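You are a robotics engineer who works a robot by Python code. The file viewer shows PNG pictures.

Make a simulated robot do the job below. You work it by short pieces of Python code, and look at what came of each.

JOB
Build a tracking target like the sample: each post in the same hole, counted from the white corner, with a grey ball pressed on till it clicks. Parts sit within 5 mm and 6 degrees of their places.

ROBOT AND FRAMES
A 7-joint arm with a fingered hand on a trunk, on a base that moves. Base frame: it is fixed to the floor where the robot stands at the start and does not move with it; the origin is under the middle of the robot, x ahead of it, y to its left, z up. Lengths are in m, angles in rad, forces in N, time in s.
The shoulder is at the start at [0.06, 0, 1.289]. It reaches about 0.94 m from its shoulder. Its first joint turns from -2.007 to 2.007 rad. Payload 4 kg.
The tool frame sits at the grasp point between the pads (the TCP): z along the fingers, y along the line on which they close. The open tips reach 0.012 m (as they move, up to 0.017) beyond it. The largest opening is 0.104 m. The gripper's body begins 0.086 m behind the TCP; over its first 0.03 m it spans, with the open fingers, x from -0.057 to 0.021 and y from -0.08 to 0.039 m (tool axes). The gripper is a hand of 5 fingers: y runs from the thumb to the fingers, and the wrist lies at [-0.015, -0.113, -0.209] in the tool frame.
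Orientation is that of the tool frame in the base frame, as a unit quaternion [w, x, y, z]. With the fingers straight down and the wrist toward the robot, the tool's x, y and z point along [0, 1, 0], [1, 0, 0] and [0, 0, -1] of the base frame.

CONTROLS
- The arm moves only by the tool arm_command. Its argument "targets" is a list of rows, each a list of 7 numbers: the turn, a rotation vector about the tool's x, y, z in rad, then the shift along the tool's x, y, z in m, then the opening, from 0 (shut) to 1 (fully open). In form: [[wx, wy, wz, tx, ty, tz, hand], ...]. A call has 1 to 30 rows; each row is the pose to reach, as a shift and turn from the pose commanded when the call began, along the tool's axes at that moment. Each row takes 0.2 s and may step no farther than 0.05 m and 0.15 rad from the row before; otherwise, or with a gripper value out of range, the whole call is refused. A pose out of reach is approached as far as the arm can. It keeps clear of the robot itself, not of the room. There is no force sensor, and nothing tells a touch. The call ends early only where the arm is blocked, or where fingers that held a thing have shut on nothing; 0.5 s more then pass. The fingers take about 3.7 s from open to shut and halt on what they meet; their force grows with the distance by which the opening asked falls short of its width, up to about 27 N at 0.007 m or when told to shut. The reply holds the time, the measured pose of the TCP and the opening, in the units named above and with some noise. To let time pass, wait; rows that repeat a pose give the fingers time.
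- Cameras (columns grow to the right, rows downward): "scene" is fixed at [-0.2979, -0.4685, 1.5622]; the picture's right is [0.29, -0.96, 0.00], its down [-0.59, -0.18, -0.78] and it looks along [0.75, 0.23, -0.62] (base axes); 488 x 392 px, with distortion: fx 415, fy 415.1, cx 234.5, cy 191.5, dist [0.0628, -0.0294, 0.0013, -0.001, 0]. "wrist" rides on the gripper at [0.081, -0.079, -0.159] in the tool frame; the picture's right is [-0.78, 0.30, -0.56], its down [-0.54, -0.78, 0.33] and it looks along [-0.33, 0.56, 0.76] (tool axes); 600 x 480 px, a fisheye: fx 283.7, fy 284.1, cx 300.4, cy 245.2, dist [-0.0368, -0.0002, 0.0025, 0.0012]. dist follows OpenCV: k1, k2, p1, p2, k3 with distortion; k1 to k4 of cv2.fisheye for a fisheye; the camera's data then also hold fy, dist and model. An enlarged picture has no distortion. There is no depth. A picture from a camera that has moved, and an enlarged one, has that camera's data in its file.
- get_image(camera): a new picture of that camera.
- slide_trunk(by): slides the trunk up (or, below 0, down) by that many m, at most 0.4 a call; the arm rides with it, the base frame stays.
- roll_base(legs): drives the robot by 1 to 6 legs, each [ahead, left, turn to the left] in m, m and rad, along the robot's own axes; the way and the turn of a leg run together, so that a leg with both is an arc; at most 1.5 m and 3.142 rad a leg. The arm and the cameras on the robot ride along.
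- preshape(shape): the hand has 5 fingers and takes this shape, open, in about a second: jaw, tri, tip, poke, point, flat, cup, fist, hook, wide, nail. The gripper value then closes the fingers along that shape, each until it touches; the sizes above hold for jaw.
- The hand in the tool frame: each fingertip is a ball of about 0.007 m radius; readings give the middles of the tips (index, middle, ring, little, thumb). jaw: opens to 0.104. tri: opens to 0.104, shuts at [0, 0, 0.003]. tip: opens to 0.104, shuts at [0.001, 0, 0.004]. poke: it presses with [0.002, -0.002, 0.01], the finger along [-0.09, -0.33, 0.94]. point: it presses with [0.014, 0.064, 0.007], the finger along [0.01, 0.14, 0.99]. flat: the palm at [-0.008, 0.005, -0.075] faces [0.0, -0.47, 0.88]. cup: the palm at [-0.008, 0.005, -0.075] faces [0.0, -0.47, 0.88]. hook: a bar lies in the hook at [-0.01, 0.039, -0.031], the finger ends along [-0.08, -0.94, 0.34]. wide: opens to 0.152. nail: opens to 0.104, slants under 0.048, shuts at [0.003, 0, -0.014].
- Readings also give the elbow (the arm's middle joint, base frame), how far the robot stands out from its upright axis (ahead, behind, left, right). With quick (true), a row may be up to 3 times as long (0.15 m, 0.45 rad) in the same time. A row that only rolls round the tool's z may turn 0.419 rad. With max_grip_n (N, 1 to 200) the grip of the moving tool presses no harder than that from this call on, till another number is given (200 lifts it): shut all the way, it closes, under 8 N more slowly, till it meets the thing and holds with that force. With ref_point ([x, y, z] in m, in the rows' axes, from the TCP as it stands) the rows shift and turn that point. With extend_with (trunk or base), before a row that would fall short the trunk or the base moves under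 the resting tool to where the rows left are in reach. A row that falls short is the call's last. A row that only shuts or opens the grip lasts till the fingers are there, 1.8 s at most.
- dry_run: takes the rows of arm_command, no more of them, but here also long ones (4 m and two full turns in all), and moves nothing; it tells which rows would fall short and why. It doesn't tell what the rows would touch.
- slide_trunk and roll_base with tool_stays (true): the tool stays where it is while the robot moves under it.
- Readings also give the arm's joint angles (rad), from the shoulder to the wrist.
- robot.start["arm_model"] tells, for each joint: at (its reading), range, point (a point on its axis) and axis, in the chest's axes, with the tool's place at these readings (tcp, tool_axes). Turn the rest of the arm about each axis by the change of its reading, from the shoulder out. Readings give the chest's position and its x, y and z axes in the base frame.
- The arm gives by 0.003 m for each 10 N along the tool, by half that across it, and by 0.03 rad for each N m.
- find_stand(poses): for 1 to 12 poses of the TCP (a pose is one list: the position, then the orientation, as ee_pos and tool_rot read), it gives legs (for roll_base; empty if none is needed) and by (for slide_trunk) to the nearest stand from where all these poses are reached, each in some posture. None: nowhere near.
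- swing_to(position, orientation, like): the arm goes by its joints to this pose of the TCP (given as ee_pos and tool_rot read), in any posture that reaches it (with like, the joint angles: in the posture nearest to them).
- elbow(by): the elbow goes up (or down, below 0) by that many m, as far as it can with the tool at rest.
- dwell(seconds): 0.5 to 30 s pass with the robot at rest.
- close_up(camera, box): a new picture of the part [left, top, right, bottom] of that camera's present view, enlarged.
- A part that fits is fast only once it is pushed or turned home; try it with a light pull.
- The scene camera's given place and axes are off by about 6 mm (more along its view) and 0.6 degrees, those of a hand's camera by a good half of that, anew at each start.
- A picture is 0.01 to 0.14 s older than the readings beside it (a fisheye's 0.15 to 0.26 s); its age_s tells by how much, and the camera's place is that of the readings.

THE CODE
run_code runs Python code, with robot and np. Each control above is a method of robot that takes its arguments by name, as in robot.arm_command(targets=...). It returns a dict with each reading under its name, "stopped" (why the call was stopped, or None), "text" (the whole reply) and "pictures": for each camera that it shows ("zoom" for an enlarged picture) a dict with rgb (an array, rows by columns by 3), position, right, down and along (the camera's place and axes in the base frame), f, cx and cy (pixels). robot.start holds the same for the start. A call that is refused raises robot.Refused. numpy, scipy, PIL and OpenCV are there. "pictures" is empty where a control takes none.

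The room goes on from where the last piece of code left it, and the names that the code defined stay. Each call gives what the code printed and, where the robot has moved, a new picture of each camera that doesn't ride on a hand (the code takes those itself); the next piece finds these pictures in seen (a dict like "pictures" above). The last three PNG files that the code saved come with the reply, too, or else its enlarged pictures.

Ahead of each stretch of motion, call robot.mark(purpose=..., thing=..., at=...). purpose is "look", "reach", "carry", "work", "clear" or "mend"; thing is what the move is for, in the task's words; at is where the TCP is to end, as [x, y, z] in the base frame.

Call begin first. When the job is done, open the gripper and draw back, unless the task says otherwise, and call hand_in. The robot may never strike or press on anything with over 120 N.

Request:
begin()

```text
The code runs in /workdir/runs/start0.
time_s: 0.0
ee_pos: [0.5131, 0.2839, 1.1417]
tool_rot: [0.0, 0.707, 0.707, -0.002]
width: 0.1035
shape: jaw
fingertips: [[0.0059, 0.0573, 0.0023], [-0.0112, 0.0593, 0.004], [-0.0283, 0.0593, 0.0003], [-0.0431, 0.0575, -0.0191], [0.0004, -0.0586, 0.0026]]
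joint angles: [0.035, 0.763, 0.965, 1.794, 1.609, -0.925, -1.438]
elbow: [0.3006, -0.0097, 1.5422]
trunk travel left (down, up): [-0.869, 0.121]
robot x, y, heading: [-0.0012, -0.0032, 0.0]
stands out: [0.59, 0.276, 0.32, 0.276]
chest position: [0.0017, 0.0017, 1.2886]
chest axes: [[1.0, 0.0, -0.0015], [0.0, 1.0, -0.0012], [0.0015, 0.0012, 1.0]]
at 0 s; pictures: scene
```

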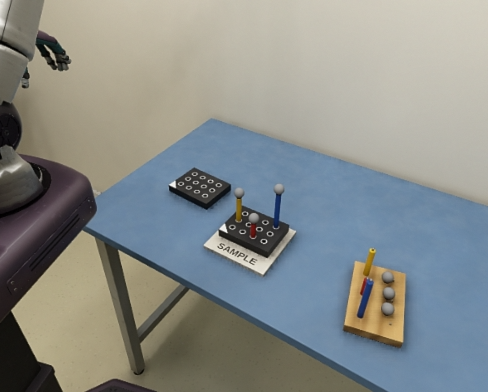

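```python
import json, os
from PIL import Image
print({k:v for k,v in robot.start.items() if k not in ('pictures',)})
sc=robot.start['pictures']['scene']
print({k:v for k,v in sc.items() if k!='rgb'})
Z={}
for n,b in dict(plate=[160,155,240,219],sample=[198,175,308,280],tray=[325,240,435,355]).items():
    r=robot.close_up(camera='scene',box=b)
    p=r['pictures']['zoom']; Z[n]=p
    print(n,p['rgb'].shape,{k:v for k,v in p.items() if k!='rgb'})
    Image.fromarray(p['rgb']).save(f'{n}.png')
```

```text
{'stopped': None, 'text': 'time_s: 0.0\nee_pos: [0.5131, 0.2839, 1.1417]\ntool_rot: [0.0, 0.707, 0.707, -0.002]\nwidth: 0.1035\nshape: jaw\nfingertips: [[0.0059, 0.0573, 0.0023], [-0.0112, 0.0593, 0.004], [-0.0283, 0.0593, 0.0003], [-0.0431, 0.0575, -0.0191], [0.0004, -0.0586, 0.0026]]\njoint angles: [0.035, 0.763, 0.965, 1.794, 1.609, -0.925, -1.438]\nelbow: [0.3006, -0.0097, 1.5422]\ntrunk travel left (down, up): [-0.869, 0.121]\nrobot x, y, heading: [-0.0012, -0.0032, 0.0]\nstands out: [0.59, 0.276, 0.32, 0.276]\nchest position: [0.0017, 0.0017, 1.2886]\nchest axes: [[1.0, 0.0, -0.0015], [0.0, 1.0, -0.0012], [0.0015, 0.0012, 1.0]]', 'time_s': 0.0, 'ee_pos': [0.5131, 0.2839, 1.1417], 'tool_rot': [0.0, 0.707, 0.707, -0.002], 'width': 0.1035, 'shape': 'jaw', 'fingertips': [[0.0059, 0.0573, 0.0023], [-0.0112, 0.0593, 0.004], [-0.0283, 0.0593, 0.0003], [-0.0431, 0.0575, -0.0191], [0.0004, -0.0586, 0.0026]], 'joint angles': [0.035, 0.763, 0.965, 1.794, 1.609, -0.925, -1.438], 'elbow': [0.3006, -0.0097, 1.5422], 'trunk travel left (down, up)': [-0.869, 0.121], 'robot x, y, heading': [-0.0012, -0.0032, 0.0], 'stands out': [0.59, 0.276, 0.32, 0.276], 'chest position': [0.0017, 0.0017, 1.2886], 'chest axes': [[1.0, 0.0, -0.0015], [0.0, 1.0, -0.0012], [0.0015, 0.0012, 1.0]], 'arm_model':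 {'at': [0.03526, 0.76184, 0.96482, 1.79333, 1.60867, -0.9259, -1.43902], 'range': [[-1.95477, 1.95477], [-0.31416, 2.70526], [-2.56563, 2.56563], [0.03491, 2.6529], [-2.86234, 2.86234], [-2.00713, 2.00713], [-3.00197, 3.00197]], 'point': [[0.0582, -0.0014, -0.0998], [0.058, -0.0015, 0.0002], [0.1303, -0.0042, 0.0763], [0.2991, -0.0103, 0.2538], [0.3303, 0.0785, 0.1931], [0.3966, 0.2672, 0.0642], [0.4388, 0.2673, 0.0083]], 'axis': [[0.0015, 0.0012, -1.0], [0.0352, 0.9994, 0.0012], [0.6887, -0.0251, 0.7246], [-0.5752, 0.5895, 0.5671], [0.2785, 0.793, -0.5418], [0.7904, 0.1312, 0.5983], [0.6034, 0.0013, -0.7974]], 'slides': [False, False, False, False, False, False, False], 'tcp': [0.5104, 0.2825, -0.1448], 'tool_axes': [[-0.0006, 1.0, 0.0012], [1.0, 0.0006, 0.002], [0.002, 0.0012, -1.0]]}}
{'position': array([-0.2979, -0.4685,  1.5622]), 'right': array([ 0.2922, -0.9564,  0.    ]), 'down': array([-0.5942, -0.1816, -0.7836]), 'along': array([ 0.7494,  0.229 , -0.6213]), 'f': 415.0, 'cx': 234.5, 'cy': 191.5, 'fy': 415.1, 'dist': array([ 0.0628, -0.0294,  0.0013, -0.001 ,  0.    ]), 'model': 'radial', 'age_s': 0.094}
plate (392, 488, 3) {'position': array([-0.2979, -0.4685,  1.5622]), 'right': array([ 0.2922, -0.9564,  0.    ]), 'down': array([-0.5942, -0.1816, -0.7836]), 'along': array([ 0.7494,  0.229 , -0.6213]), 'f': 2539.0, 'cx': 454.4, 'cy': 223.4, 'age_s': 0.094}
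sample (392, 488, 3) {'position': array([-0.2979, -0.4685,  1.5622]), 'right': array([ 0.2922, -0.9564,  0.    ]), 'down': array([-0.5942, -0.1816, -0.7836]), 'along': array([ 0.7494,  0.229 , -0.6213]), 'f': 1553.9, 'cx': 174.7, 'cy': 61.6, 'age_s': 0.094}
tray (392, 488, 3) {'position': array([-0.2979, -0.4685,  1.5622]), 'right': array([ 0.2922, -0.9564,  0.    ]), 'down': array([-0.5942, -0.1816, -0.7836]), 'along': array([ 0.7494,  0.229 , -0.6213]), 'f': 1430.5, 'cx': -251.8, 'cy': -164.8, 'age_s': 0.094}
at 0 s; pictures: plate.png, sample.png, tray.png
```

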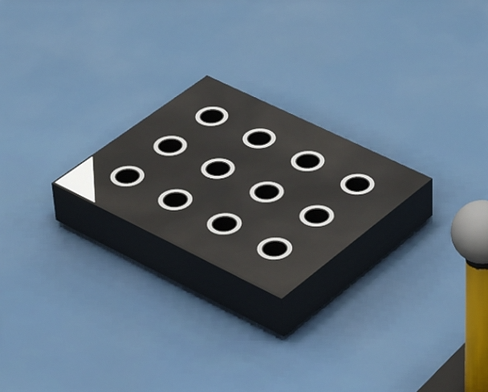

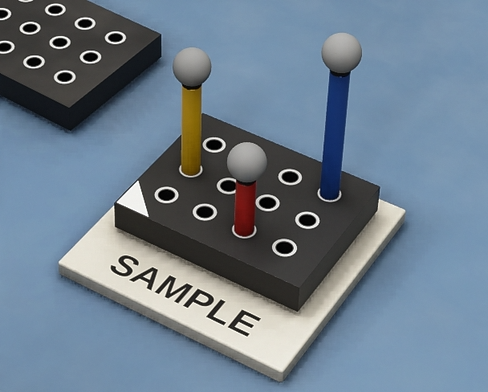

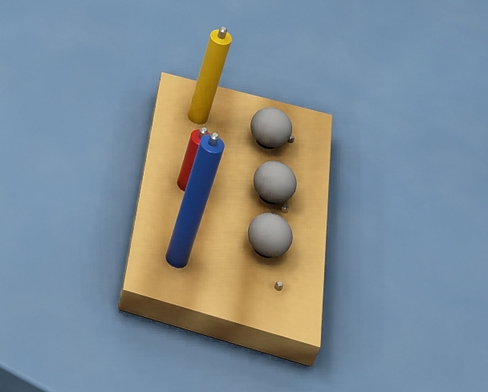

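```python
for n,b in dict(trayA=[350,243,410,303],trayB=[345,275,410,335]).items():
    r=robot.close_up(camera='scene',box=b)
    p=r['pictures']['zoom']; Z[n]=p
    print(n,p['rgb'].shape,{k:v for k,v in p.items() if k in('f','cx','cy')})
    Image.fromarray(p['rgb']).resize((976,784),Image.LANCZOS).save(f'{n}.png')
r=robot.get_image(camera='wrist'); w0=r['pictures']['wrist']
print({k:v for k,v in w0.items() if k!='rgb'})
Image.fromarray(w0['rgb']).save('w0.png')
```

```text
trayA (392, 488, 3) {'f': 2729.7, 'cx': -704.2, 'cy': -334.6}
trayB (392, 488, 3) {'f': 2737.3, 'cx': -689.2, 'cy': -543.6}
{'position': array([0.4355, 0.3659, 1.299 ]), 'right': array([ 0.2969, -0.7745,  0.5585]), 'down': array([-0.7767, -0.5362, -0.3307]), 'along': array([ 0.5556, -0.3356, -0.7607]), 'f': 283.7, 'cx': 300.4, 'cy': 245.2, 'fy': 284.1, 'dist': array([-0.0368, -0.0002,  0.0025,  0.0012]), 'model': 'fisheye', 'age_s': 0.213}
at 0 s; pictures: trayA.png, trayB.png, w0.png
```

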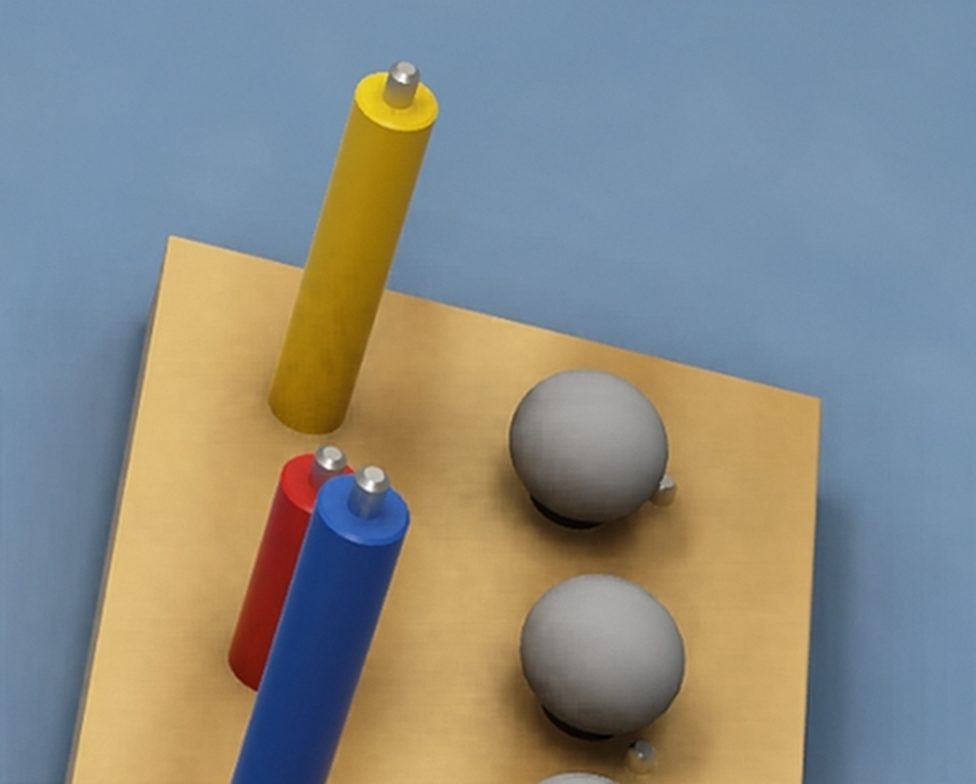

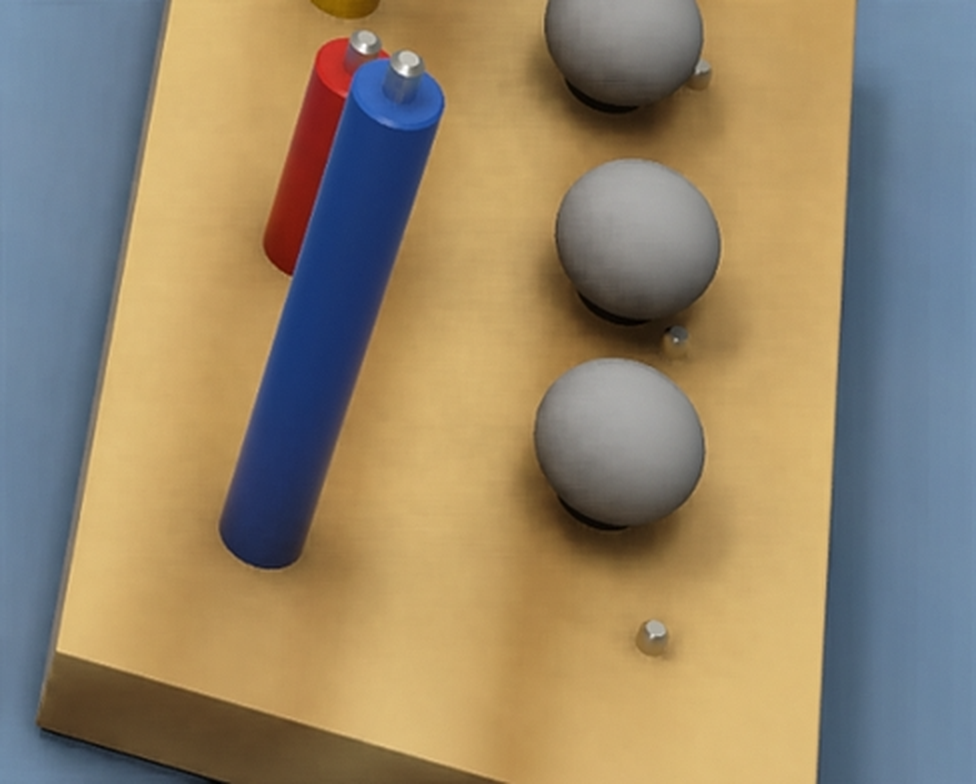

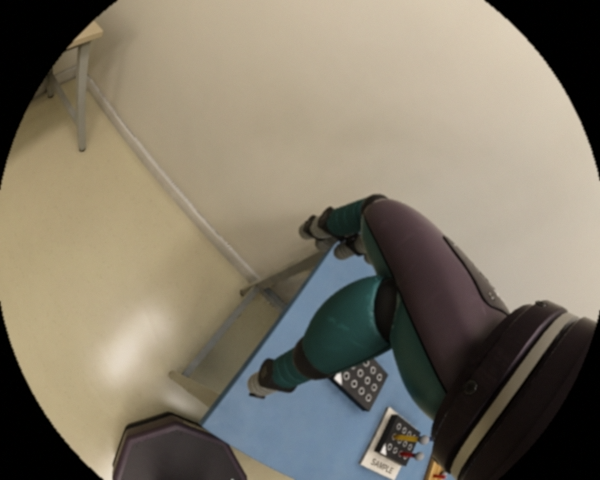

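```python
for n,b in dict(wplate=[320,345,400,415],wsample=[355,400,445,480]).items():
    r=robot.close_up(camera='wrist',box=b)
    p=r['pictures']['zoom']; Z[n]=p
    print(n,p['rgb'].shape,{k:v for k,v in p.items() if k!='rgb'})
    Image.fromarray(p['rgb']).resize((1200,960),Image.LANCZOS).save(f'{n}.png')
r=robot.close_up(camera='scene',box=[215,180,295,260]); p=r['pictures']['zoom']; Z['sample2']=p
print({k:v for k,v in p.items() if k in('f','cx','cy')})
Image.fromarray(p['rgb']).resize((976,784),Image.LANCZOS).save('sample2.png')
```

```text
wplate (600, 600, 3) {'position': array([0.4355, 0.3659, 1.299 ]), 'right': array([ 0.2969, -0.7745,  0.5585]), 'down': array([-0.7767, -0.5362, -0.3307]), 'along': array([ 0.5556, -0.3356, -0.7607]), 'f': 1640.2, 'cx': -113.8, 'cy': -605.6, 'age_s': 0.213}
wsample (600, 600, 3) {'position': array([0.4355, 0.3659, 1.299 ]), 'right': array([ 0.2969, -0.7745,  0.5585]), 'down': array([-0.7767, -0.5362, -0.3307]), 'along': array([ 0.5556, -0.3356, -0.7607]), 'f': 839.7, 'cx': -139.6, 'cy': -524.8, 'age_s': 0.213}
{'f': 2035.9, 'cx': 143.3, 'cy': 56.4}
at 0 s; pictures: wplate.png, wsample.png, sample2.png
```

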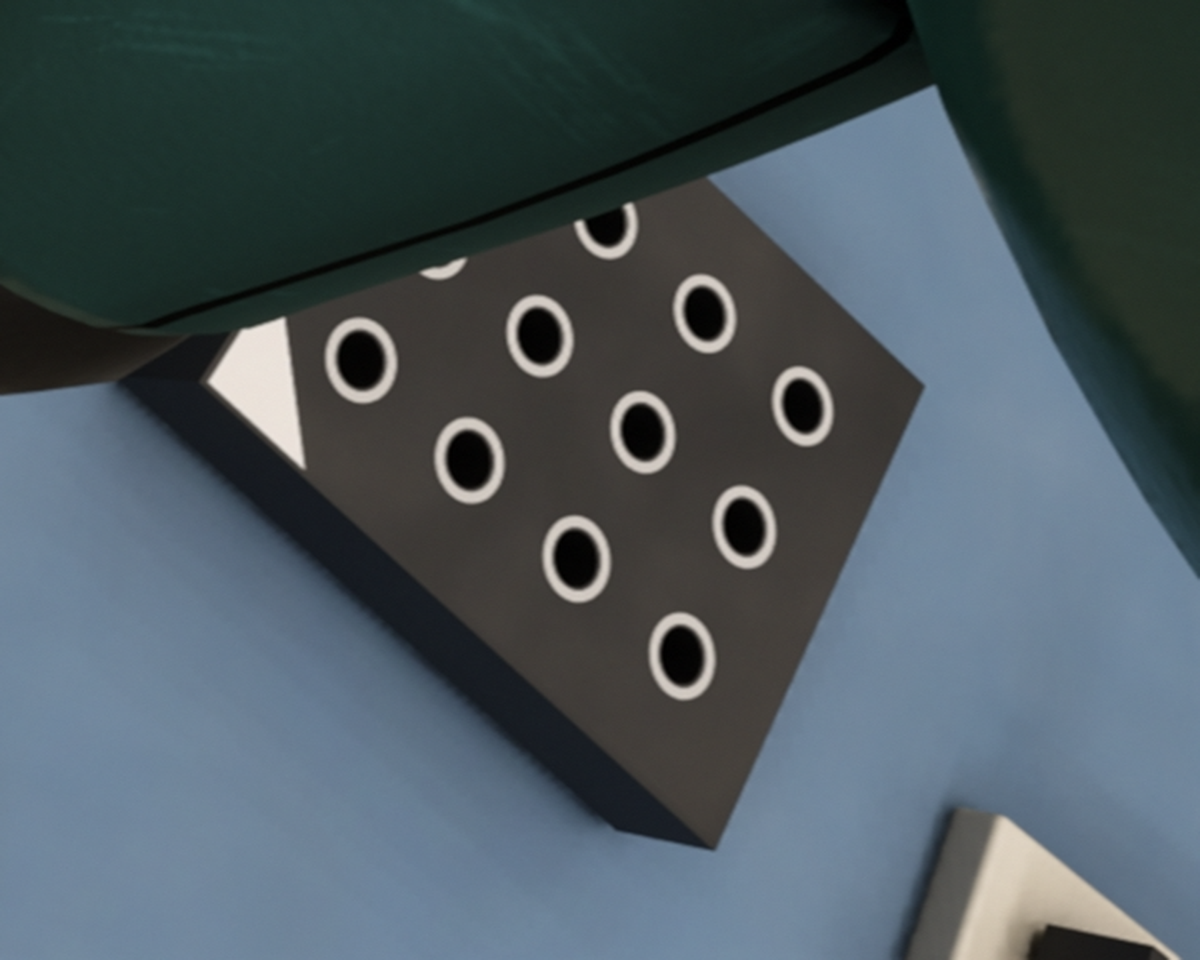

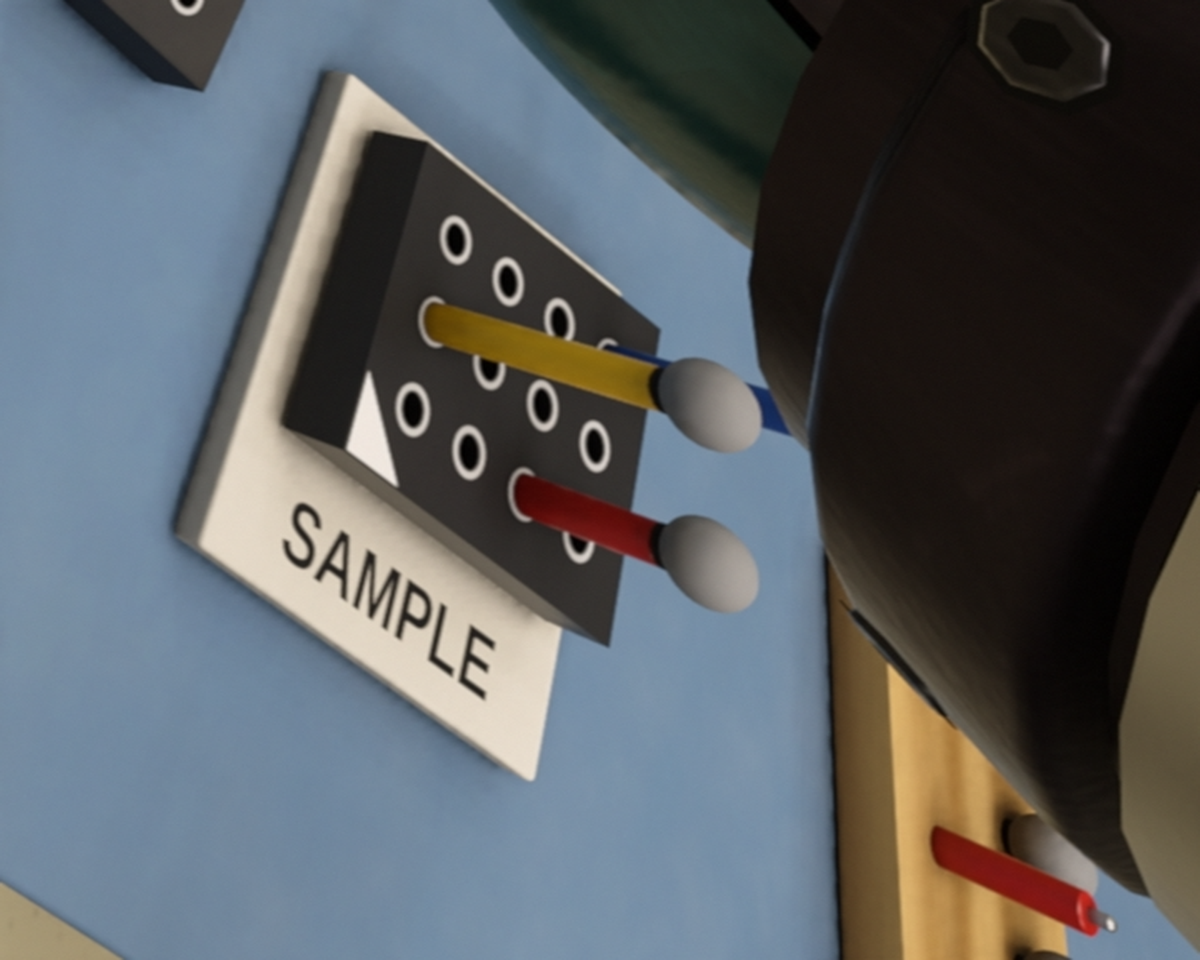

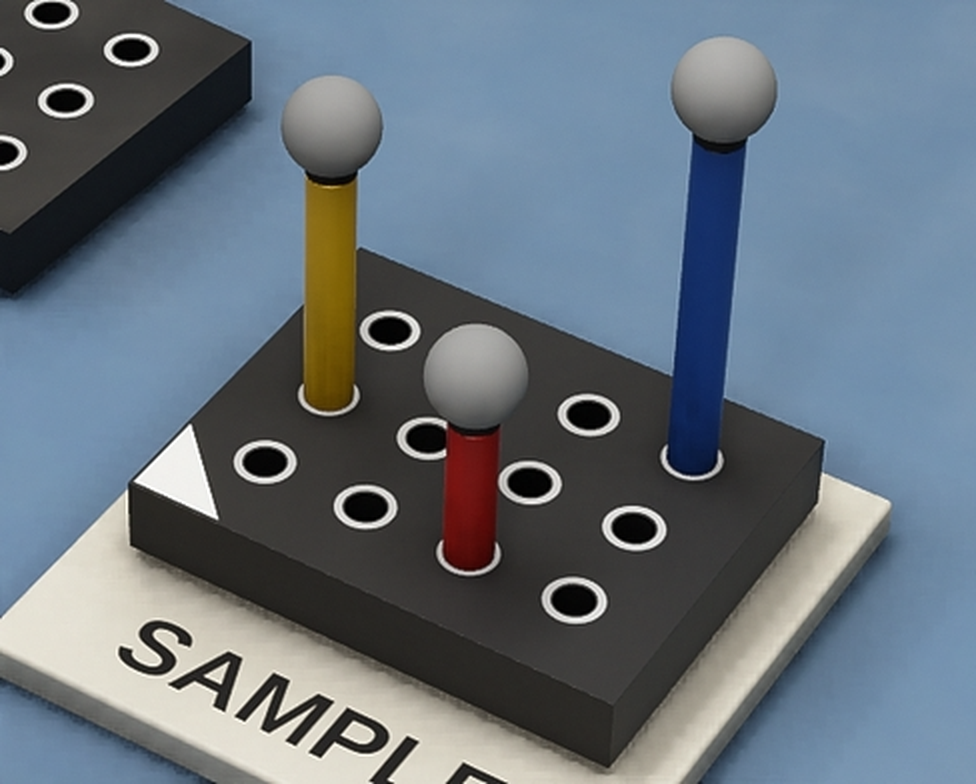

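```python
import cv2
from scipy.spatial.transform import Rotation as Rot
from scipy.optimize import least_squares
np.set_printoptions(precision=4,suppress=True,linewidth=150)
def camR(p): 
    M=np.array([p['right'],p['down'],p['along']],float).T
    u,s,vt=np.linalg.svd(M); return u@vt
def ray(p,uv):
    u,v=uv
    if p.get('model')=='fisheye':
        K=np.array([[p['f'],0,p['cx']],[0,p['fy'],p['cy']],[0,0,1.]])
        x=cv2.fisheye.undistortPoints(np.array([[[u,v]]],float),K,np.array(p['dist'],float))[0,0]
    elif p.get('model')=='radial':
        K=np.array([[p['f'],0,p['cx']],[0,p['fy'],p['cy']],[0,0,1.]])
        x=cv2.undistortPoints(np.array([[[u,v]]],float),K,np.array(p['dist'],float))[0,0]
    else: x=[(u-p['cx'])/p['f'],(v-p['cy'])/p['f']]
    d=camR(p)@np.array([x[0],x[1],1.]); return np.array(p['position'],float),d/np.linalg.norm(d)
def proj(p,X):
    c=camR(p).T@(np.array(X,float)-np.array(p['position']))
    if p.get('model')=='fisheye':
        r=np.hypot(c[0],c[1]); th=np.arctan2(r,c[2]); k=p['dist']
        td=th*(1+k[0]*th**2+k[1]*th**4+k[2]*th**6+k[3]*th**8)
        return np.array([p['cx']+p['f']*td*c[0]/r,p['cy']+p['fy']*td*c[1]/r])
    if p.get('model')=='radial':
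        K=np.array([[p['f'],0,p['cx']],[0,p['fy'],p['cy']],[0,0,1.]])
        return cv2.projectPoints(c.reshape(1,1,3),np.zeros(3),np.zeros(3),K,np.array(p['dist'],float))[0][0,0]
    return np.array([p['cx']+p['f']*c[0]/c[2],p['cy']+p['f']*c[1]/c[2]])
def tri(rays):
    A=np.zeros((3,3));b=np.zeros(3)
    for o,d in rays:
        M=np.eye(3)-np.outer(d,d);A+=M;b+=M@o
    X=np.linalg.solve(A,b)
    return X,[np.linalg.norm(np.cross(X-o,d)) for o,d in rays]
def onz(p,uv,z):
    o,d=ray(p,uv); return o+d*(z-o[2])/d[2]
def rings(p,thr=140,minA=30):
    g=p['rgb'].min(axis=2).astype(np.uint8)
    up=4
    G=cv2.resize(g,None,fx=up,fy=up,interpolation=cv2.INTER_CUBIC)
    cs,h=cv2.findContours((G>thr).astype(np.uint8),cv2.RETR_CCOMP,cv2.CHAIN_APPROX_NONE)
    out=[]
    for i,c in enumerate(cs):
        par=h[0][i][3]
        if par>=0 and cv2.contourArea(c)>minA*up*up and len(c)>20:
            e1=cv2.fitEllipse(c); e2=cv2.fitEllipse(cs[par])
            if np.hypot(*(np.array(e1[0])-e2[0]))<0.12*min(e1[1]):
                cc=(np.array(e2[0])+0.5)/up-0.5
                if p['rgb'][int(cc[1]),int(cc[0])].max()<70:
                    out.append((cc,np.array(e1[1])/up,np.array(e2[1])/up))
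    return out
for n in ['plate','wplate','sample2','wsample']:
    print(n)
    for r in rings(Z[n]): print(r)
```

```text
plate
(array([274.1879, 248.0424]), array([16.0959, 25.7217]), array([21.7635, 35.0744]))
(array([223.872 , 223.3658]), array([15.8539, 25.4188]), array([21.1455, 34.6737]))
(array([316.2555, 215.3817]), array([15.6048, 25.3924]), array([21.11  , 34.4558]))
(array([174.7738, 199.2158]), array([15.403, 25.212]), array([20.6531, 34.2945]))
(array([266.2393, 191.4682]), array([15.2892, 25.0987]), array([20.5227, 34.0515]))
(array([356.948 , 183.7312]), array([15.2091, 24.7887]), array([20.4119, 33.8717]))
(array([126.8565, 175.6889]), array([15.0626, 24.9483]), array([20.0379, 33.8799]))
(array([217.4123, 168.067 ]), array([14.9315, 24.827 ]), array([20.0895, 33.6195]))
(array([307.2562, 160.5679]), array([14.8649, 24.5052]), array([19.9014, 33.5177]))
(array([169.748 , 145.2701]), array([14.5522, 24.6343]), array([19.535 , 33.3533]))
(array([258.7427, 137.9189]), array([14.3498, 24.3013]), array([19.5246, 33.0841]))
(array([211.3051, 115.7888]), array([14.1945, 24.0711]), array([18.9669, 32.771 ]))
wplate
(array([340.5692, 409.639 ]), array([24.0831, 40.2014]), array([31.873 , 53.8357]))
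(array([287.8074, 348.9032]), array([24.7783, 39.9823]), array([32.8029, 53.4913]))
(array([371.7382, 329.0165]), array([22.8322, 38.2297]), array([30.4002, 51.3114]))
(array([234.2995, 287.2891]), array([25.447 , 39.7087]), array([33.7812, 53.1111]))
(array([320.9302, 269.6804]), array([23.4845, 38.0063]), array([31.2368, 50.8731]))
(array([400.8994, 253.4477]), array([21.7057, 36.3235]), array([28.934 , 49.1181]))
(array([180.0569, 224.7965]), array([26.1876, 39.4753]), array([34.7651, 52.7037]))
(array([269.4428, 209.588 ]), array([24.1336, 37.7426]), array([32.1061, 50.5272]))
(array([351.9381, 195.5634]), array([22.3084, 36.2414]), array([29.6717, 48.6241]))
sample2
(array([286.7542, 299.7536]), array([17.237 , 24.0062]), array([22.8314, 32.3589]))
(array([316.6692, 263.6401]), array([16.428 , 23.5155]), array([22.0043, 31.8835]))
(array([182.2746, 253.0251]), array([16.2957, 23.396 ]), array([21.6689, 31.4803]))
(array([264.5562, 240.9192]), array([16.0685, 23.3462]), array([21.317 , 31.1772]))
(array([132.0734, 230.5455]), array([15.9038, 23.0388]), array([21.2778, 31.0866]))
(array([293.95  , 207.0751]), array([15.5335, 22.809 ]), array([20.5712, 30.6919]))
(array([194.5924, 164.892 ]), array([14.8562, 22.2032]), array([19.5652, 29.8924]))
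(array([32.5001, 49.8847]), array([12.5383, 20.2595]), array([16.9528, 27.5677]))
(array([65.1664, 24.5111]), array([12.1912, 19.8803]), array([16.3432, 27.1429]))
(array([25.2831,  6.3631]), array([11.6691, 19.7816]), array([14.8867, 27.5615]))
wsample
(array([234.1077, 282.387 ]), array([11.6042, 24.3208]), array([15.5597, 33.0954]))
(array([297.0076, 278.4966]), array([10.2286, 22.8596]), array([14.1672, 31.5074]))
(array([205.9408, 255.6075]), array([11.8742, 24.234 ]), array([16.1936, 33.0763]))
(array([270.9062, 253.064 ]), array([10.754 , 23.2748]), array([14.3345, 31.0796]))
(array([253.6366, 175.5292]), array([10.4166, 21.62  ]), array([14.3784, 29.5505]))
(array([227.5423, 149.5764]), array([10.8694, 21.6982]), array([14.6702, 29.4098]))
at 0 s; pictures: none, as the robot has not moved
```

```python
S_pl={(3,0):(274.1879,248.0424),(2,0):(223.872,223.3658),(3,1):(316.2555,215.3817),(1,0):(174.7738,199.2158),(2,1):(266.2393,191.4682),(3,2):(356.948,183.7312),(0,0):(126.8565,175.6889),(1,1):(217.4123,168.067),(2,2):(307.2562,160.5679),(0,1):(169.748,145.2701),(1,2):(258.7427,137.9189),(0,2):(211.3051,115.7888)}
W_pl={(3,0):(340.5692,409.639),(2,0):(287.8074,348.9032),(3,1):(371.7382,329.0165),(1,0):(234.2995,287.2891),(2,1):(320.9302,269.6804),(3,2):(400.8994,253.4477),(0,0):(180.0569,224.7965),(1,1):(269.4428,209.588),(2,2):(351.9381,195.5634)}
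S_sa={(3,0):(286.7542,299.7536),(3,1):(316.6692,263.6401),(1,0):(182.2746,253.0251),(2,1):(264.5562,240.9192),(0,0):(132.0734,230.5455),(2,2):(293.95,207.0751),(0,2):(194.5924,164.892)}
W_sa={(1,0):(234.1077,282.387),(3,1):(297.0076,278.4966),(0,0):(205.9408,255.6075),(2,1):(270.9062,253.064),(1,2):(253.6366,175.5292),(0,2):(227.5423,149.5764)}
for k in W_pl: print(k,*tri([ray(Z['plate'],S_pl[k]),ray(Z['wplate'],W_pl[k])]))
for k in W_sa:
    if k in S_sa: print(k,*tri([ray(Z['sample2'],S_sa[k]),ray(Z['wsample'],W_sa[k])]))
h=lambda u,v:((u+.5)/2-.5,(v+.5)/2-.5)
hw=lambda u,v:((u+.5)/2-.5,(v+.5)/1.6-.5)
print('yball',tri([ray(Z['sample2'],h(332,126)),ray(Z['wsample'],hw(710,405))]))
print('rball',tri([ray(Z['sample2'],h(476,376)),ray(Z['wsample'],hw(709,563))]))
print('redpin',tri([ray(Z['trayA'],h(331,455)),ray(Z['wsample'],hw(1113,924))]))
print('corner top',tri([ray(Z['plate'],(282,298)),ray(Z['wplate'],hw(716,850))]))
print('corner bot',tri([ray(Z['plate'],(283,337)),ray(Z['wplate'],hw(617,828))]))
```

```text
(3, 0) [ 0.5252 -0.1312  0.8439] [np.float64(0.0018464567925797907), np.float64(0.0018464567925799953)]
(2, 0) [ 0.5354 -0.103   0.8437] [np.float64(0.001933743430353734), np.float64(0.0019337434303533974)]
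(3, 1) [ 0.5536 -0.1414  0.8438] [np.float64(0.0016179131033253421), np.float64(0.0016179131033255772)]
(1, 0) [ 0.5457 -0.0748  0.8435] [np.float64(0.0020345545624776153), np.float64(0.0020345545624776465)]
(2, 1) [ 0.5638 -0.1132  0.8435] [np.float64(0.001700090651231668), np.float64(0.0017000906512315878)]
(3, 2) [ 0.582  -0.1516  0.8436] [np.float64(0.0013839192163453227), np.float64(0.0013839192163454886)]
(0, 0) [ 0.556  -0.0466  0.8432] [np.float64(0.00212634400455963), np.float64(0.0021263440045593694)]
(1, 1) [ 0.5741 -0.085   0.8433] [np.float64(0.001797609976170241), np.float64(0.0017976099761700004)]
(2, 2) [ 0.5922 -0.1234  0.8434] [np.float64(0.0014641286879315029), np.float64(0.0014641286879313925)]
(1, 0) [ 0.4054 -0.2727  0.8573] [np.float64(0.001792672039150065), np.float64(0.0017926720391500078)]
(3, 1) [ 0.4179 -0.3384  0.8574] [np.float64(0.0013755662123595216), np.float64(0.0013755662123594572)]
(0, 0) [ 0.4136 -0.244   0.8572] [np.float64(0.0018969716002182186), np.float64(0.0018969716002183142)]
(2, 1) [ 0.4261 -0.3097  0.8573] [np.float64(0.0014727629163047299), np.float64(0.0014727629163047596)]
(0, 2) [ 0.4714 -0.2605  0.8569] [np.float64(0.00145937292291308), np.float64(0.0014593729229132313)]
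yball (array([ 0.4418, -0.253 ,  0.9457]), [np.float64(0.0015647263756302216), np.float64(0.001564726375630249)])
rball (array([ 0.3968, -0.3018,  0.9161]), [np.float64(0.001592039973674895), np.float64(0.0015920399736747838)])
redpin (array([ 0.3155, -0.5646,  0.8945]), [np.float64(0.0007612481041956848), np.float64(0.000761248104195804)])
corner top (array([ 0.4934, -0.1464,  0.8439]), [np.float64(0.0019368184677934352), np.float64(0.0019368184677935815)])
corner bot (array([ 0.4934, -0.1462,  0.8216]), [np.float64(0.0015002436850236436), np.float64(0.0015002436850235705)])
at 0 s; pictures: none, as the robot has not moved
```

```python
print('table', [onz(sc,uv,0.821) for uv in [(84,226),(370,391),(212,119),(487,207)]])
print('red base',tri([ray(Z['trayA'],h(268,660)),ray(Z['wsample'],hw(941,846))]))
print('red top',tri([ray(Z['trayA'],h(321,484)),ray(Z['wsample'],hw(1087,913))]))
for zt in (0.841,0.843,0.846):
    print(zt)
    print(' yellow base',onz(Z['trayA'],h(308,404),zt),'red',onz(Z['trayA'],h(268,660),zt),'blue',onz(Z['trayB'],h(262,534),zt))
    print(' corners',[onz(Z['tray'],uv,zt) for uv in [(162,72),(333,114),(320,348),(122,290)]])
    print(' pins',onz(Z['trayA'],h(662,497),zt),onz(Z['trayA'],h(641,762),zt),onz(Z['trayB'],h(652,643),zt))
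    print(' balls',[onz(Z['trayA'],h(589,446),zt+.017),onz(Z['trayA'],h(602,655),zt+.017),onz(Z['trayB'],h(620,442),zt+.017)])
def vert(p,uv,xy):
    o,d=ray(p,uv); t=np.dot(np.array(xy[:2])-o[:2],d[:2])/np.dot(d[:2],d[:2]); return o+t*d
zt=0.843
yb=onz(Z['trayA'],h(308,404),zt); rb=onz(Z['trayA'],h(268,660),zt); bb=onz(Z['trayB'],h(262,534),zt)
print(vert(Z['trayA'],h(397,101),yb),vert(Z['trayA'],h(405,69),yb))
print(vert(Z['trayA'],h(321,484),rb),vert(Z['trayA'],h(331,455),rb))
print(vert(Z['trayB'],h(398,94),bb),vert(Z['trayB'],h(407,60),bb))
print('sample blue ball',vert(Z['sample2'],h(724,90),onz(Z['sample2'],h(693,460),0.857)))
print('sample y ball',vert(Z['sample2'],h(332,126),onz(Z['sample2'],h(329,396),0.857)))
print('sample r ball',vert(Z['sample2'],h(476,376),onz(Z['sample2'],h(469,553),0.857)))
d=np.dot(np.array([0.3968,-0.3018,0.9161])-sc['position'],sc['along']); print('ball d',52/2035.9*d,'post d',26.3/2035.9*d, 'hole',23.7/2035.9*(d+.035))
```

```text
table [array([0.3458, 0.1343, 0.821 ]), array([ 0.1231, -0.591 ,  0.821 ]), array([0.9825, 0.0092, 0.821 ]), array([ 0.7319, -0.8675,  0.821 ])]
red base (array([ 0.3158, -0.5644,  0.8436]), [np.float64(0.0007465244311039961), np.float64(0.0007465244311041775)])
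red top (array([ 0.3155, -0.5643,  0.8875]), [np.float64(0.0008915355705867112), np.float64(0.0008915355705869848)])
0.841
 yellow base [ 0.3761 -0.5683  0.841 ] red [ 0.3189 -0.5651  0.841 ] blue [ 0.2608 -0.5625  0.841 ]
 corners [array([ 0.4085, -0.5431,  0.841 ]), array([ 0.4038, -0.6524,  0.841 ]), array([ 0.2243, -0.6431,  0.841 ]), array([ 0.2298, -0.5337,  0.841 ])]
 pins [ 0.3727 -0.6262  0.841 ] [ 0.3157 -0.6234  0.841 ] [ 0.2582 -0.6204  0.841 ]
 balls [array([ 0.3645, -0.6108,  0.858 ]), array([ 0.3209, -0.6136,  0.858 ]), array([ 0.2806, -0.6116,  0.858 ])]
0.843
 yellow base [ 0.3742 -0.568   0.843 ] red [ 0.3172 -0.5649  0.843 ] blue [ 0.2593 -0.5623  0.843 ]
 corners [array([ 0.4065, -0.5429,  0.843 ]), array([ 0.4018, -0.6519,  0.843 ]), array([ 0.2228, -0.6426,  0.843 ]), array([ 0.2283, -0.5335,  0.843 ])]
 pins [ 0.3709 -0.6257  0.843 ] [ 0.314 -0.623  0.843] [ 0.2567 -0.62    0.843 ]
 balls [array([ 0.3627, -0.6104,  0.86  ]), array([ 0.3191, -0.6132,  0.86  ]), array([ 0.2789, -0.6112,  0.86  ])]
0.846
 yellow base [ 0.3714 -0.5676  0.846 ] red [ 0.3146 -0.5645  0.846 ] blue [ 0.2569 -0.5619  0.846 ]
 corners [array([ 0.4036, -0.5426,  0.846 ]), array([ 0.3989, -0.6511,  0.846 ]), array([ 0.2206, -0.6419,  0.846 ]), array([ 0.2261, -0.5332,  0.846 ])]
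 pins [ 0.3681 -0.6251  0.846 ] [ 0.3115 -0.6223  0.846 ] [ 0.2544 -0.6193  0.846 ]
 balls [array([ 0.3598, -0.6098,  0.863 ]), array([ 0.3165, -0.6125,  0.863 ]), array([ 0.2765, -0.6106,  0.863 ])]
[ 0.3742 -0.568   0.9169] [ 0.3742 -0.5678  0.9242]
[ 0.3172 -0.5648  0.8868] [ 0.3172 -0.565   0.8938]
[ 0.2593 -0.5622  0.9472] [ 0.2593 -0.562   0.9545]
sample blue ball [ 0.4482 -0.3473  0.9753]
sample y ball [ 0.4443 -0.2531  0.9455]
sample r ball [ 0.3997 -0.3021  0.9154]
ball d 0.024525089306940414 post d 0.01240403555331794 hole 0.011585217602534503
at 0 s; pictures: none, as the robot has not moved
```

```python
for i in range(5):
    r=robot.get_image(camera='wrist'); p=r['pictures']['wrist']
    print({k:v for k,v in r.items() if k not in('pictures','text')}, p['position'],p['along'],p['right'])
print(r['text'])
print(repr(p['position'].tolist()),p['along'].tolist())
def Rq(q): return Rot.from_quat([q[1],q[2],q[3],q[0]])
def Ryaw(deg):
    a=np.radians(deg); return Rot.from_matrix(np.array([[-np.sin(a),np.cos(a),0],[np.cos(a),np.sin(a),0],[0,0,-1]]).T)
def qof(R): q=R.as_quat(); return [q[3],q[0],q[1],q[2]]
cmdP=np.array(robot.start['ee_pos']); cmdR=Rq(robot.start['tool_rot'])
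def row(P,R,g): return [*(cmdR.inv()*R).as_rotvec(),*cmdR.inv().apply(np.array(P)-cmdP),g]
for yaw in (-90,-70):
    rows=[row([0.45,-0.15,1.14],Ryaw(yaw/2),1),row([0.26,-0.56,1.03],Ryaw(yaw),1),row([0.26,-0.56,0.94],Ryaw(yaw),1),row([0.26,-0.56,1.14],Ryaw(yaw),1),row([0.58,-0.15,1.14],Ryaw(yaw),1),row([0.58,-0.15,0.94],Ryaw(yaw),1),row([0.535,-0.10,0.88],Ryaw(yaw),1),row([0.58,-0.056,0.91],Ryaw(yaw),1),row([0.58,-0.056,1.1],Ryaw(yaw),1),row([0.36,-0.61,1.1],Ryaw(yaw),1),row([0.36,-0.61,0.86],Ryaw(yaw),1)]
    print(robot.dry_run(targets=[[float(x) for x in r] for r in rows])['text'])
```

```text
{'stopped': None, 'taken': ''} [0.4355 0.3659 1.299 ] [ 0.5556 -0.3356 -0.7607] [ 0.2969 -0.7745  0.5585]
{'stopped': None, 'taken': ''} [0.4355 0.3659 1.299 ] [ 0.5556 -0.3356 -0.7607] [ 0.2969 -0.7745  0.5585]
{'stopped': None, 'taken': ''} [0.4355 0.3659 1.299 ] [ 0.5556 -0.3356 -0.7607] [ 0.2969 -0.7745  0.5585]
{'stopped': None, 'taken': ''} [0.4355 0.3659 1.299 ] [ 0.5556 -0.3356 -0.7607] [ 0.2969 -0.7745  0.5585]
{'stopped': None, 'taken': ''} [0.4355 0.3659 1.299 ] [ 0.5556 -0.3356 -0.7607] [ 0.2969 -0.7745  0.5585]
taken
[0.4355, 0.3659, 1.299] [0.5556, -0.3356, -0.7607]
every row is in reach
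fingertips at the last pose, as now bent (base frame): [[0.367, -0.667, 0.855], [0.35, -0.668, 0.854], [0.333, -0.668, 0.858], [0.318, -0.666, 0.877], [0.361, -0.55, 0.856]]
every row is in reach
fingertips at the last pose, as now bent (base frame): [[0.386, -0.662, 0.855], [0.371, -0.668, 0.854], [0.355, -0.674, 0.858], [0.34, -0.678, 0.877], [0.341, -0.554, 0.856]]
at 0 s; pictures: scene
```

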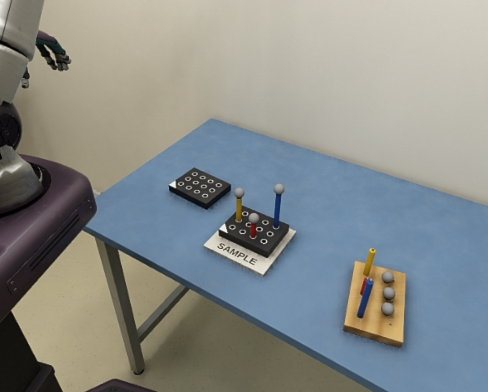

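```python
from scipy.interpolate import CubicSpline, PchipInterpolator
from scipy.spatial.transform import Slerp
# best guess of the commanded start pose
cmdP=np.array([0.5125,0.284,1.1415]); cmdR=Ryaw(0); cmdG=1.0
LOG=[]
def show(r):
    print('t',r['time_s'],'stopped',r['stopped'],'pos',r['ee_pos'],'cmd',cmdP,'rot err(deg,base)',np.degrees((Rq(r['tool_rot'])*cmdR.inv()).as_rotvec()).round(2),'w',r['width'])
    print('  tips',r['fingertips']); print('  joints',r['joint angles'],'chest',r['chest position'])
def send(poses,**kw):
    global cmdP,cmdR,cmdG,last
    rows=[[float(x) for x in row(*p)] for p in poses]
    r=robot.arm_command(targets=rows,**kw)
    cmdP,cmdR,cmdG=np.array(poses[-1][0],float),poses[-1][1],poses[-1][2]
    last=r; LOG.append((cmdP.copy(),cmdR,{k:v for k,v in r.items() if k!='pictures'})); show(r)
    if r['stopped']: print(r['text'])
    return r
def bez(pts,n=400):
    pts=np.array(pts,float); t=np.linspace(0,1,n)[:,None,None]; P=np.repeat(pts[None],n,0)
    while P.shape[1]>1: P=(1-t)*P[:,:-1]+t*P[:,1:]
    return P[:,0]
def plan(curve,R=None,g=None,vmax=0.04,n=None,gspan=(0,1),rspan=(0,1)):
    R=cmdR if R is None else R; g=cmdG if g is None else g
    curve=np.array(curve,float); s=np.r_[0,np.cumsum(np.linalg.norm(np.diff(curve,axis=0),axis=1))]; L=s[-1]
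    rv=(cmdR.inv()*R).as_rotvec(); a=0.25
    if n is None: n=int(max(2,np.ceil(L/vmax/(1-a)),np.ceil(np.linalg.norm(rv)/0.12/(1-a)/(rspan[1]-rspan[0]))))
    t=np.arange(1,n+1)/n
    u=np.where(t<a,t**2/(2*a),np.where(t>1-a,(1-a)-(1-t)**2/(2*a),t-a/2))/(1-a)
    f=lambda x,sp:np.clip((x-sp[0])/(sp[1]-sp[0]),0,1)
    return [(np.array([np.interp(x*L,s,curve[:,k]) for k in range(3)]) if L>0 else curve[-1],cmdR*Rot.from_rotvec(rv*f(x,rspan)),cmdG+(g-cmdG)*f(tt,gspan)) for x,tt in zip(u,t)]
def line(P,R=None,g=None,**kw): return plan([cmdP,P],R,g,**kw)
PIC={}
def zoom(cam,X,half,name,save=True,scale=1.6):
    full=robot.get_image(camera=cam)['pictures'][cam]
    u,v=proj(full,X); H,W=full['rgb'].shape[:2]
    hx=half*(1.245 if cam=='scene' else 1)
    b=[int(max(0,round(u-hx))),int(max(0,round(v-half))),int(min(W,round(u+hx))),int(min(H,round(v+half)))]
    p=robot.close_up(camera=cam,box=b)['pictures']['zoom']; p['stop']=len(LOG)-1; p['cam']=cam; PIC[name]=p
    if save: Image.fromarray(p['rgb']).resize((p['rgb'].shape[1]*2,p['rgb'].shape[0]*2),Image.LANCZOS).save(name+'.png')
    return p
def wfull(name,save=True):
    p=robot.get_image(camera='wrist')['pictures']['wrist']; p['stop']=len(LOG)-1; p['cam']='wrist'; PIC[name]=p
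    if save: Image.fromarray(p['rgb']).resize((1200,960),Image.LANCZOS).save(name+'.png')
    return p
robot.mark(purpose='reach',thing='blue post',at=[0.26,-0.562,0.94])
r=robot.preshape(shape='tri'); show(r)
r=send(line([0.43,-0.06,1.115],Ryaw(-42),0.65))
wfull('s1'); zoom('wrist',[0.57,-0.10,0.843],65,'s1plate')
```

```text
t 0.9 stopped None pos [0.5136, 0.2839, 1.1418] cmd [0.5125 0.284  1.1415] rot err(deg,base) [-0.16  0.16  0.  ] w 0.102
  tips [[0.009, 0.0578, 0.0028], [-0.0093, 0.0592, 0.0039], [-0.0244, -0.0075, -0.0531], [-0.0365, -0.0092, -0.0547], [0.0004, -0.0586, 0.0026]]
  joints [0.035, 0.763, 0.965, 1.791, 1.611, -0.927, -1.442] chest [0.0016, 0.0017, 1.2886]
t 4.7 stopped None pos [0.4301, -0.0587, 1.117] cmd [ 0.43  -0.06   1.115] rot err(deg,base) [-0.15  0.06 -0.1 ] w 0.069
  tips [[0.0083, 0.0409, 0.0039], [-0.0095, 0.0405, 0.0036], [-0.025, -0.0064, -0.0564], [-0.0362, -0.008, -0.062], [0.0004, -0.0425, 0.0032]]
  joints [0.681, 0.367, 0.773, 2.328, 1.543, -0.663, -1.007] chest [0.001, 0.0016, 1.2891]
at 5 s; pictures: scene, s1.png, s1plate.png
```

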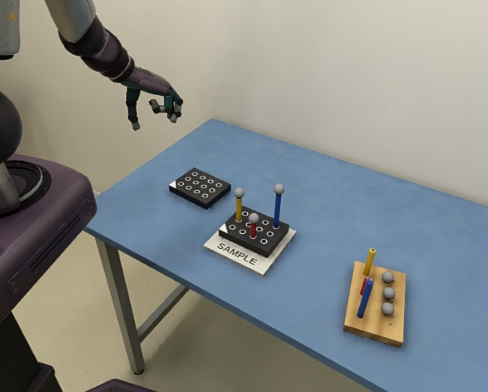

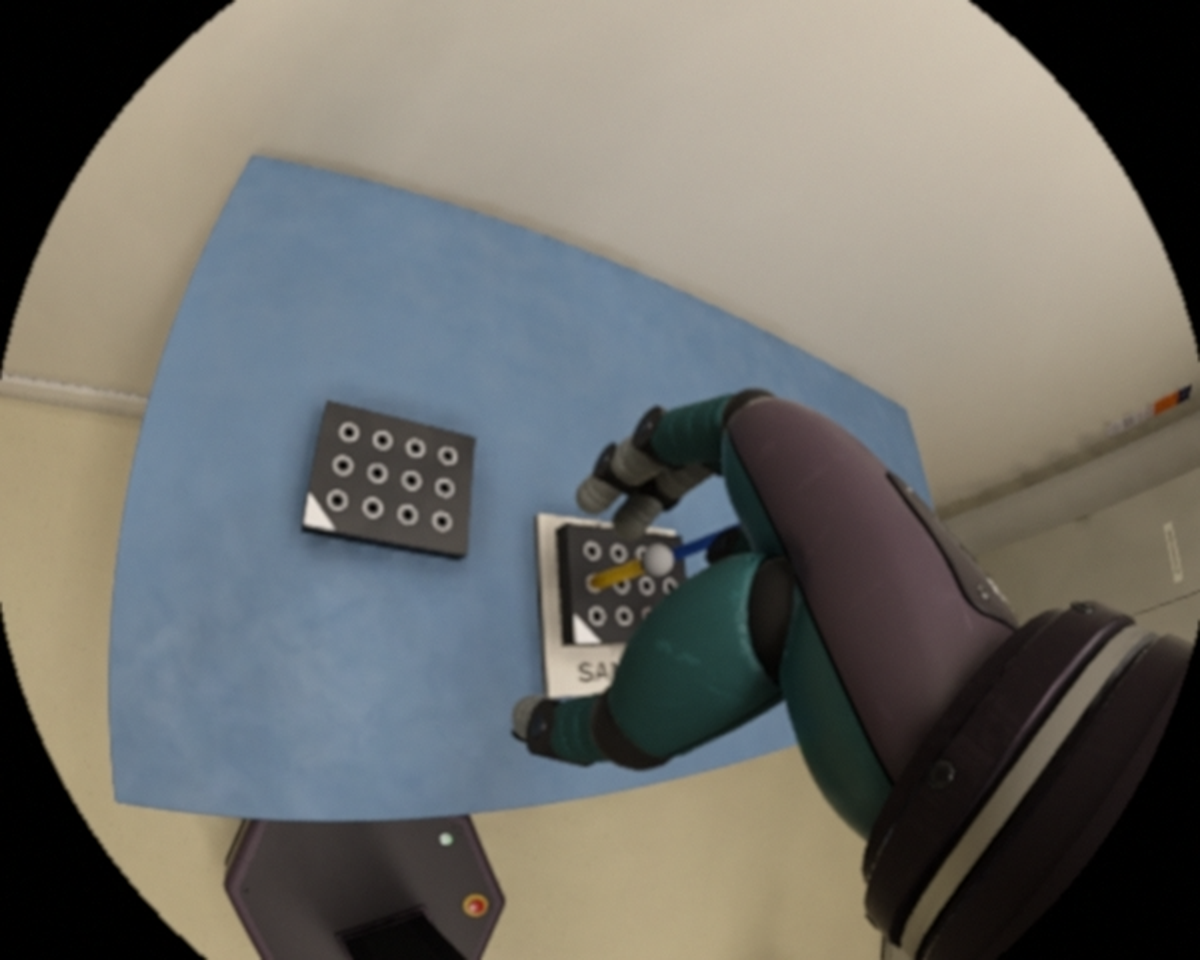

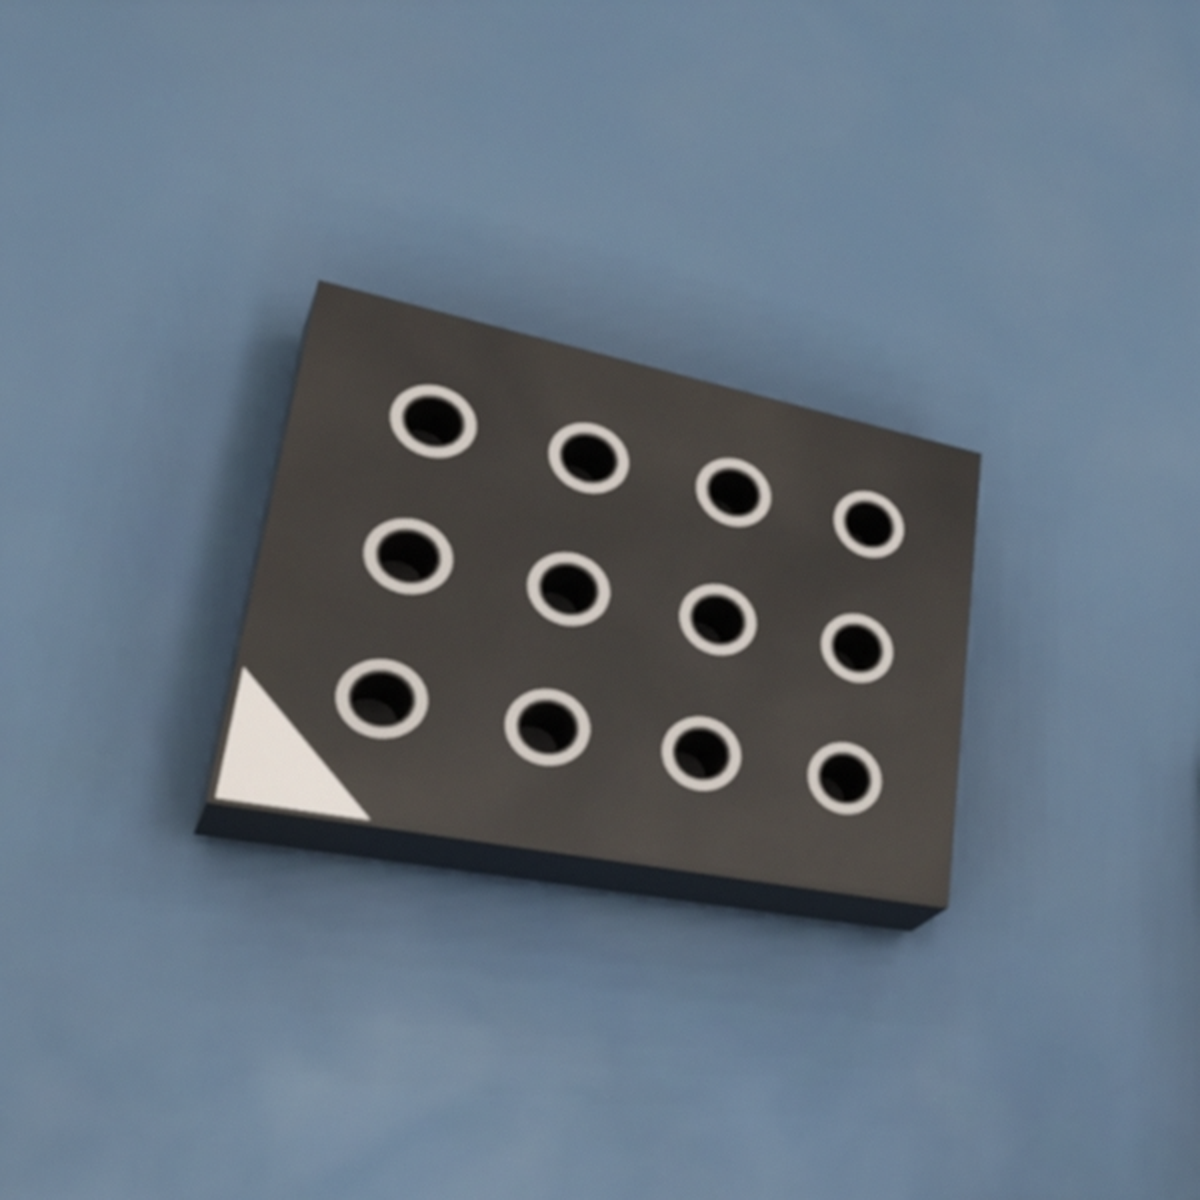

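```python
p=zoom('wrist',[0.57,-0.10,0.843],52,'s1plate2',save=False)
print(PIC['s1plate']['position'],p['position'],PIC['s1plate']['along'],p['along'])
for nm in ('s1plate','s1plate2'):
    p=PIC[nm]
    for c,a,b in rings(p,thr=125):
        X=onz(p,c,0.8435); print(nm,X,a,b)
zoom('wrist',[0.44,-0.28,0.857],50,'s1sample')
zoom('wrist',cmdP,80,'s1tips')
zoom('scene',cmdP+[0,0,0.03],35,'s1tips_s')
```

```text
[0.4263 0.0534 1.2736] [0.4263 0.0534 1.2736] [ 0.1892 -0.6221 -0.7597] [ 0.1892 -0.6221 -0.7597]
s1plate [ 0.5285 -0.1259  0.8435] [24.9756 27.3334] [34.8339 38.0044]
s1plate [ 0.5386 -0.0974  0.8435] [26.305  29.0015] [36.5253 40.1773]
s1plate [ 0.5488 -0.0689  0.8435] [27.4107 31.0548] [38.0774 42.9262]
s1plate [ 0.559  -0.0403  0.8435] [28.6255 33.5655] [39.4693 46.2163]
s1plate [ 0.5571 -0.1361  0.8435] [23.5317 26.9003] [32.8918 37.4156]
s1plate [ 0.5672 -0.1076  0.8435] [24.7168 28.4996] [34.4892 39.4593]
s1plate [ 0.5774 -0.0791  0.8435] [25.893  30.3315] [35.927  42.0042]
s1plate [ 0.5875 -0.0506  0.8435] [27.0492 32.632 ] [37.3405 44.9873]
s1plate [ 0.5857 -0.1464  0.8435] [22.2182 26.4684] [31.0381 36.8067]
s1plate [ 0.5958 -0.1179  0.8435] [23.313  27.9009] [32.5611 38.7733]
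s1plate [ 0.606  -0.0893  0.8435] [24.4079 29.7245] [33.9682 41.1109]
s1plate [ 0.6162 -0.0608  0.8435] [25.4629 31.8254] [35.3223 43.8809]
s1plate2 [ 0.5284 -0.126   0.8435] [31.7029 34.7324] [44.6645 48.7355]
s1plate2 [ 0.5385 -0.0975  0.8435] [33.3968 36.7687] [46.8442 51.4983]
s1plate2 [ 0.5487 -0.0689  0.8435] [34.8412 39.4437] [48.794  55.0486]
s1plate2 [ 0.5589 -0.0404  0.8435] [36.299  42.6228] [50.5948 59.2791]
s1plate2 [ 0.5569 -0.1363  0.8435] [29.8883 34.0854] [42.137  47.9191]
s1plate2 [ 0.5671 -0.1077  0.8435] [31.4056 36.1225] [44.1771 50.5348]
s1plate2 [ 0.5773 -0.0792  0.8435] [32.8936 38.5625] [46.0691 53.7811]
s1plate2 [ 0.5875 -0.0506  0.8435] [34.2943 41.404 ] [47.8671 57.6392]
s1plate2 [ 0.5856 -0.1465  0.8435] [28.2482 33.6111] [39.7524 47.1526]
s1plate2 [ 0.5957 -0.118   0.8435] [29.6057 35.5028] [41.7132 49.6918]
s1plate2 [ 0.6059 -0.0894  0.8435] [30.9732 37.7651] [43.5227 52.7129]
s1plate2 [ 0.6161 -0.0608  0.8435] [32.2999 40.4265] [45.2364 56.2335]
at 5 s; pictures: s1sample.png, s1tips.png, s1tips_s.png
```

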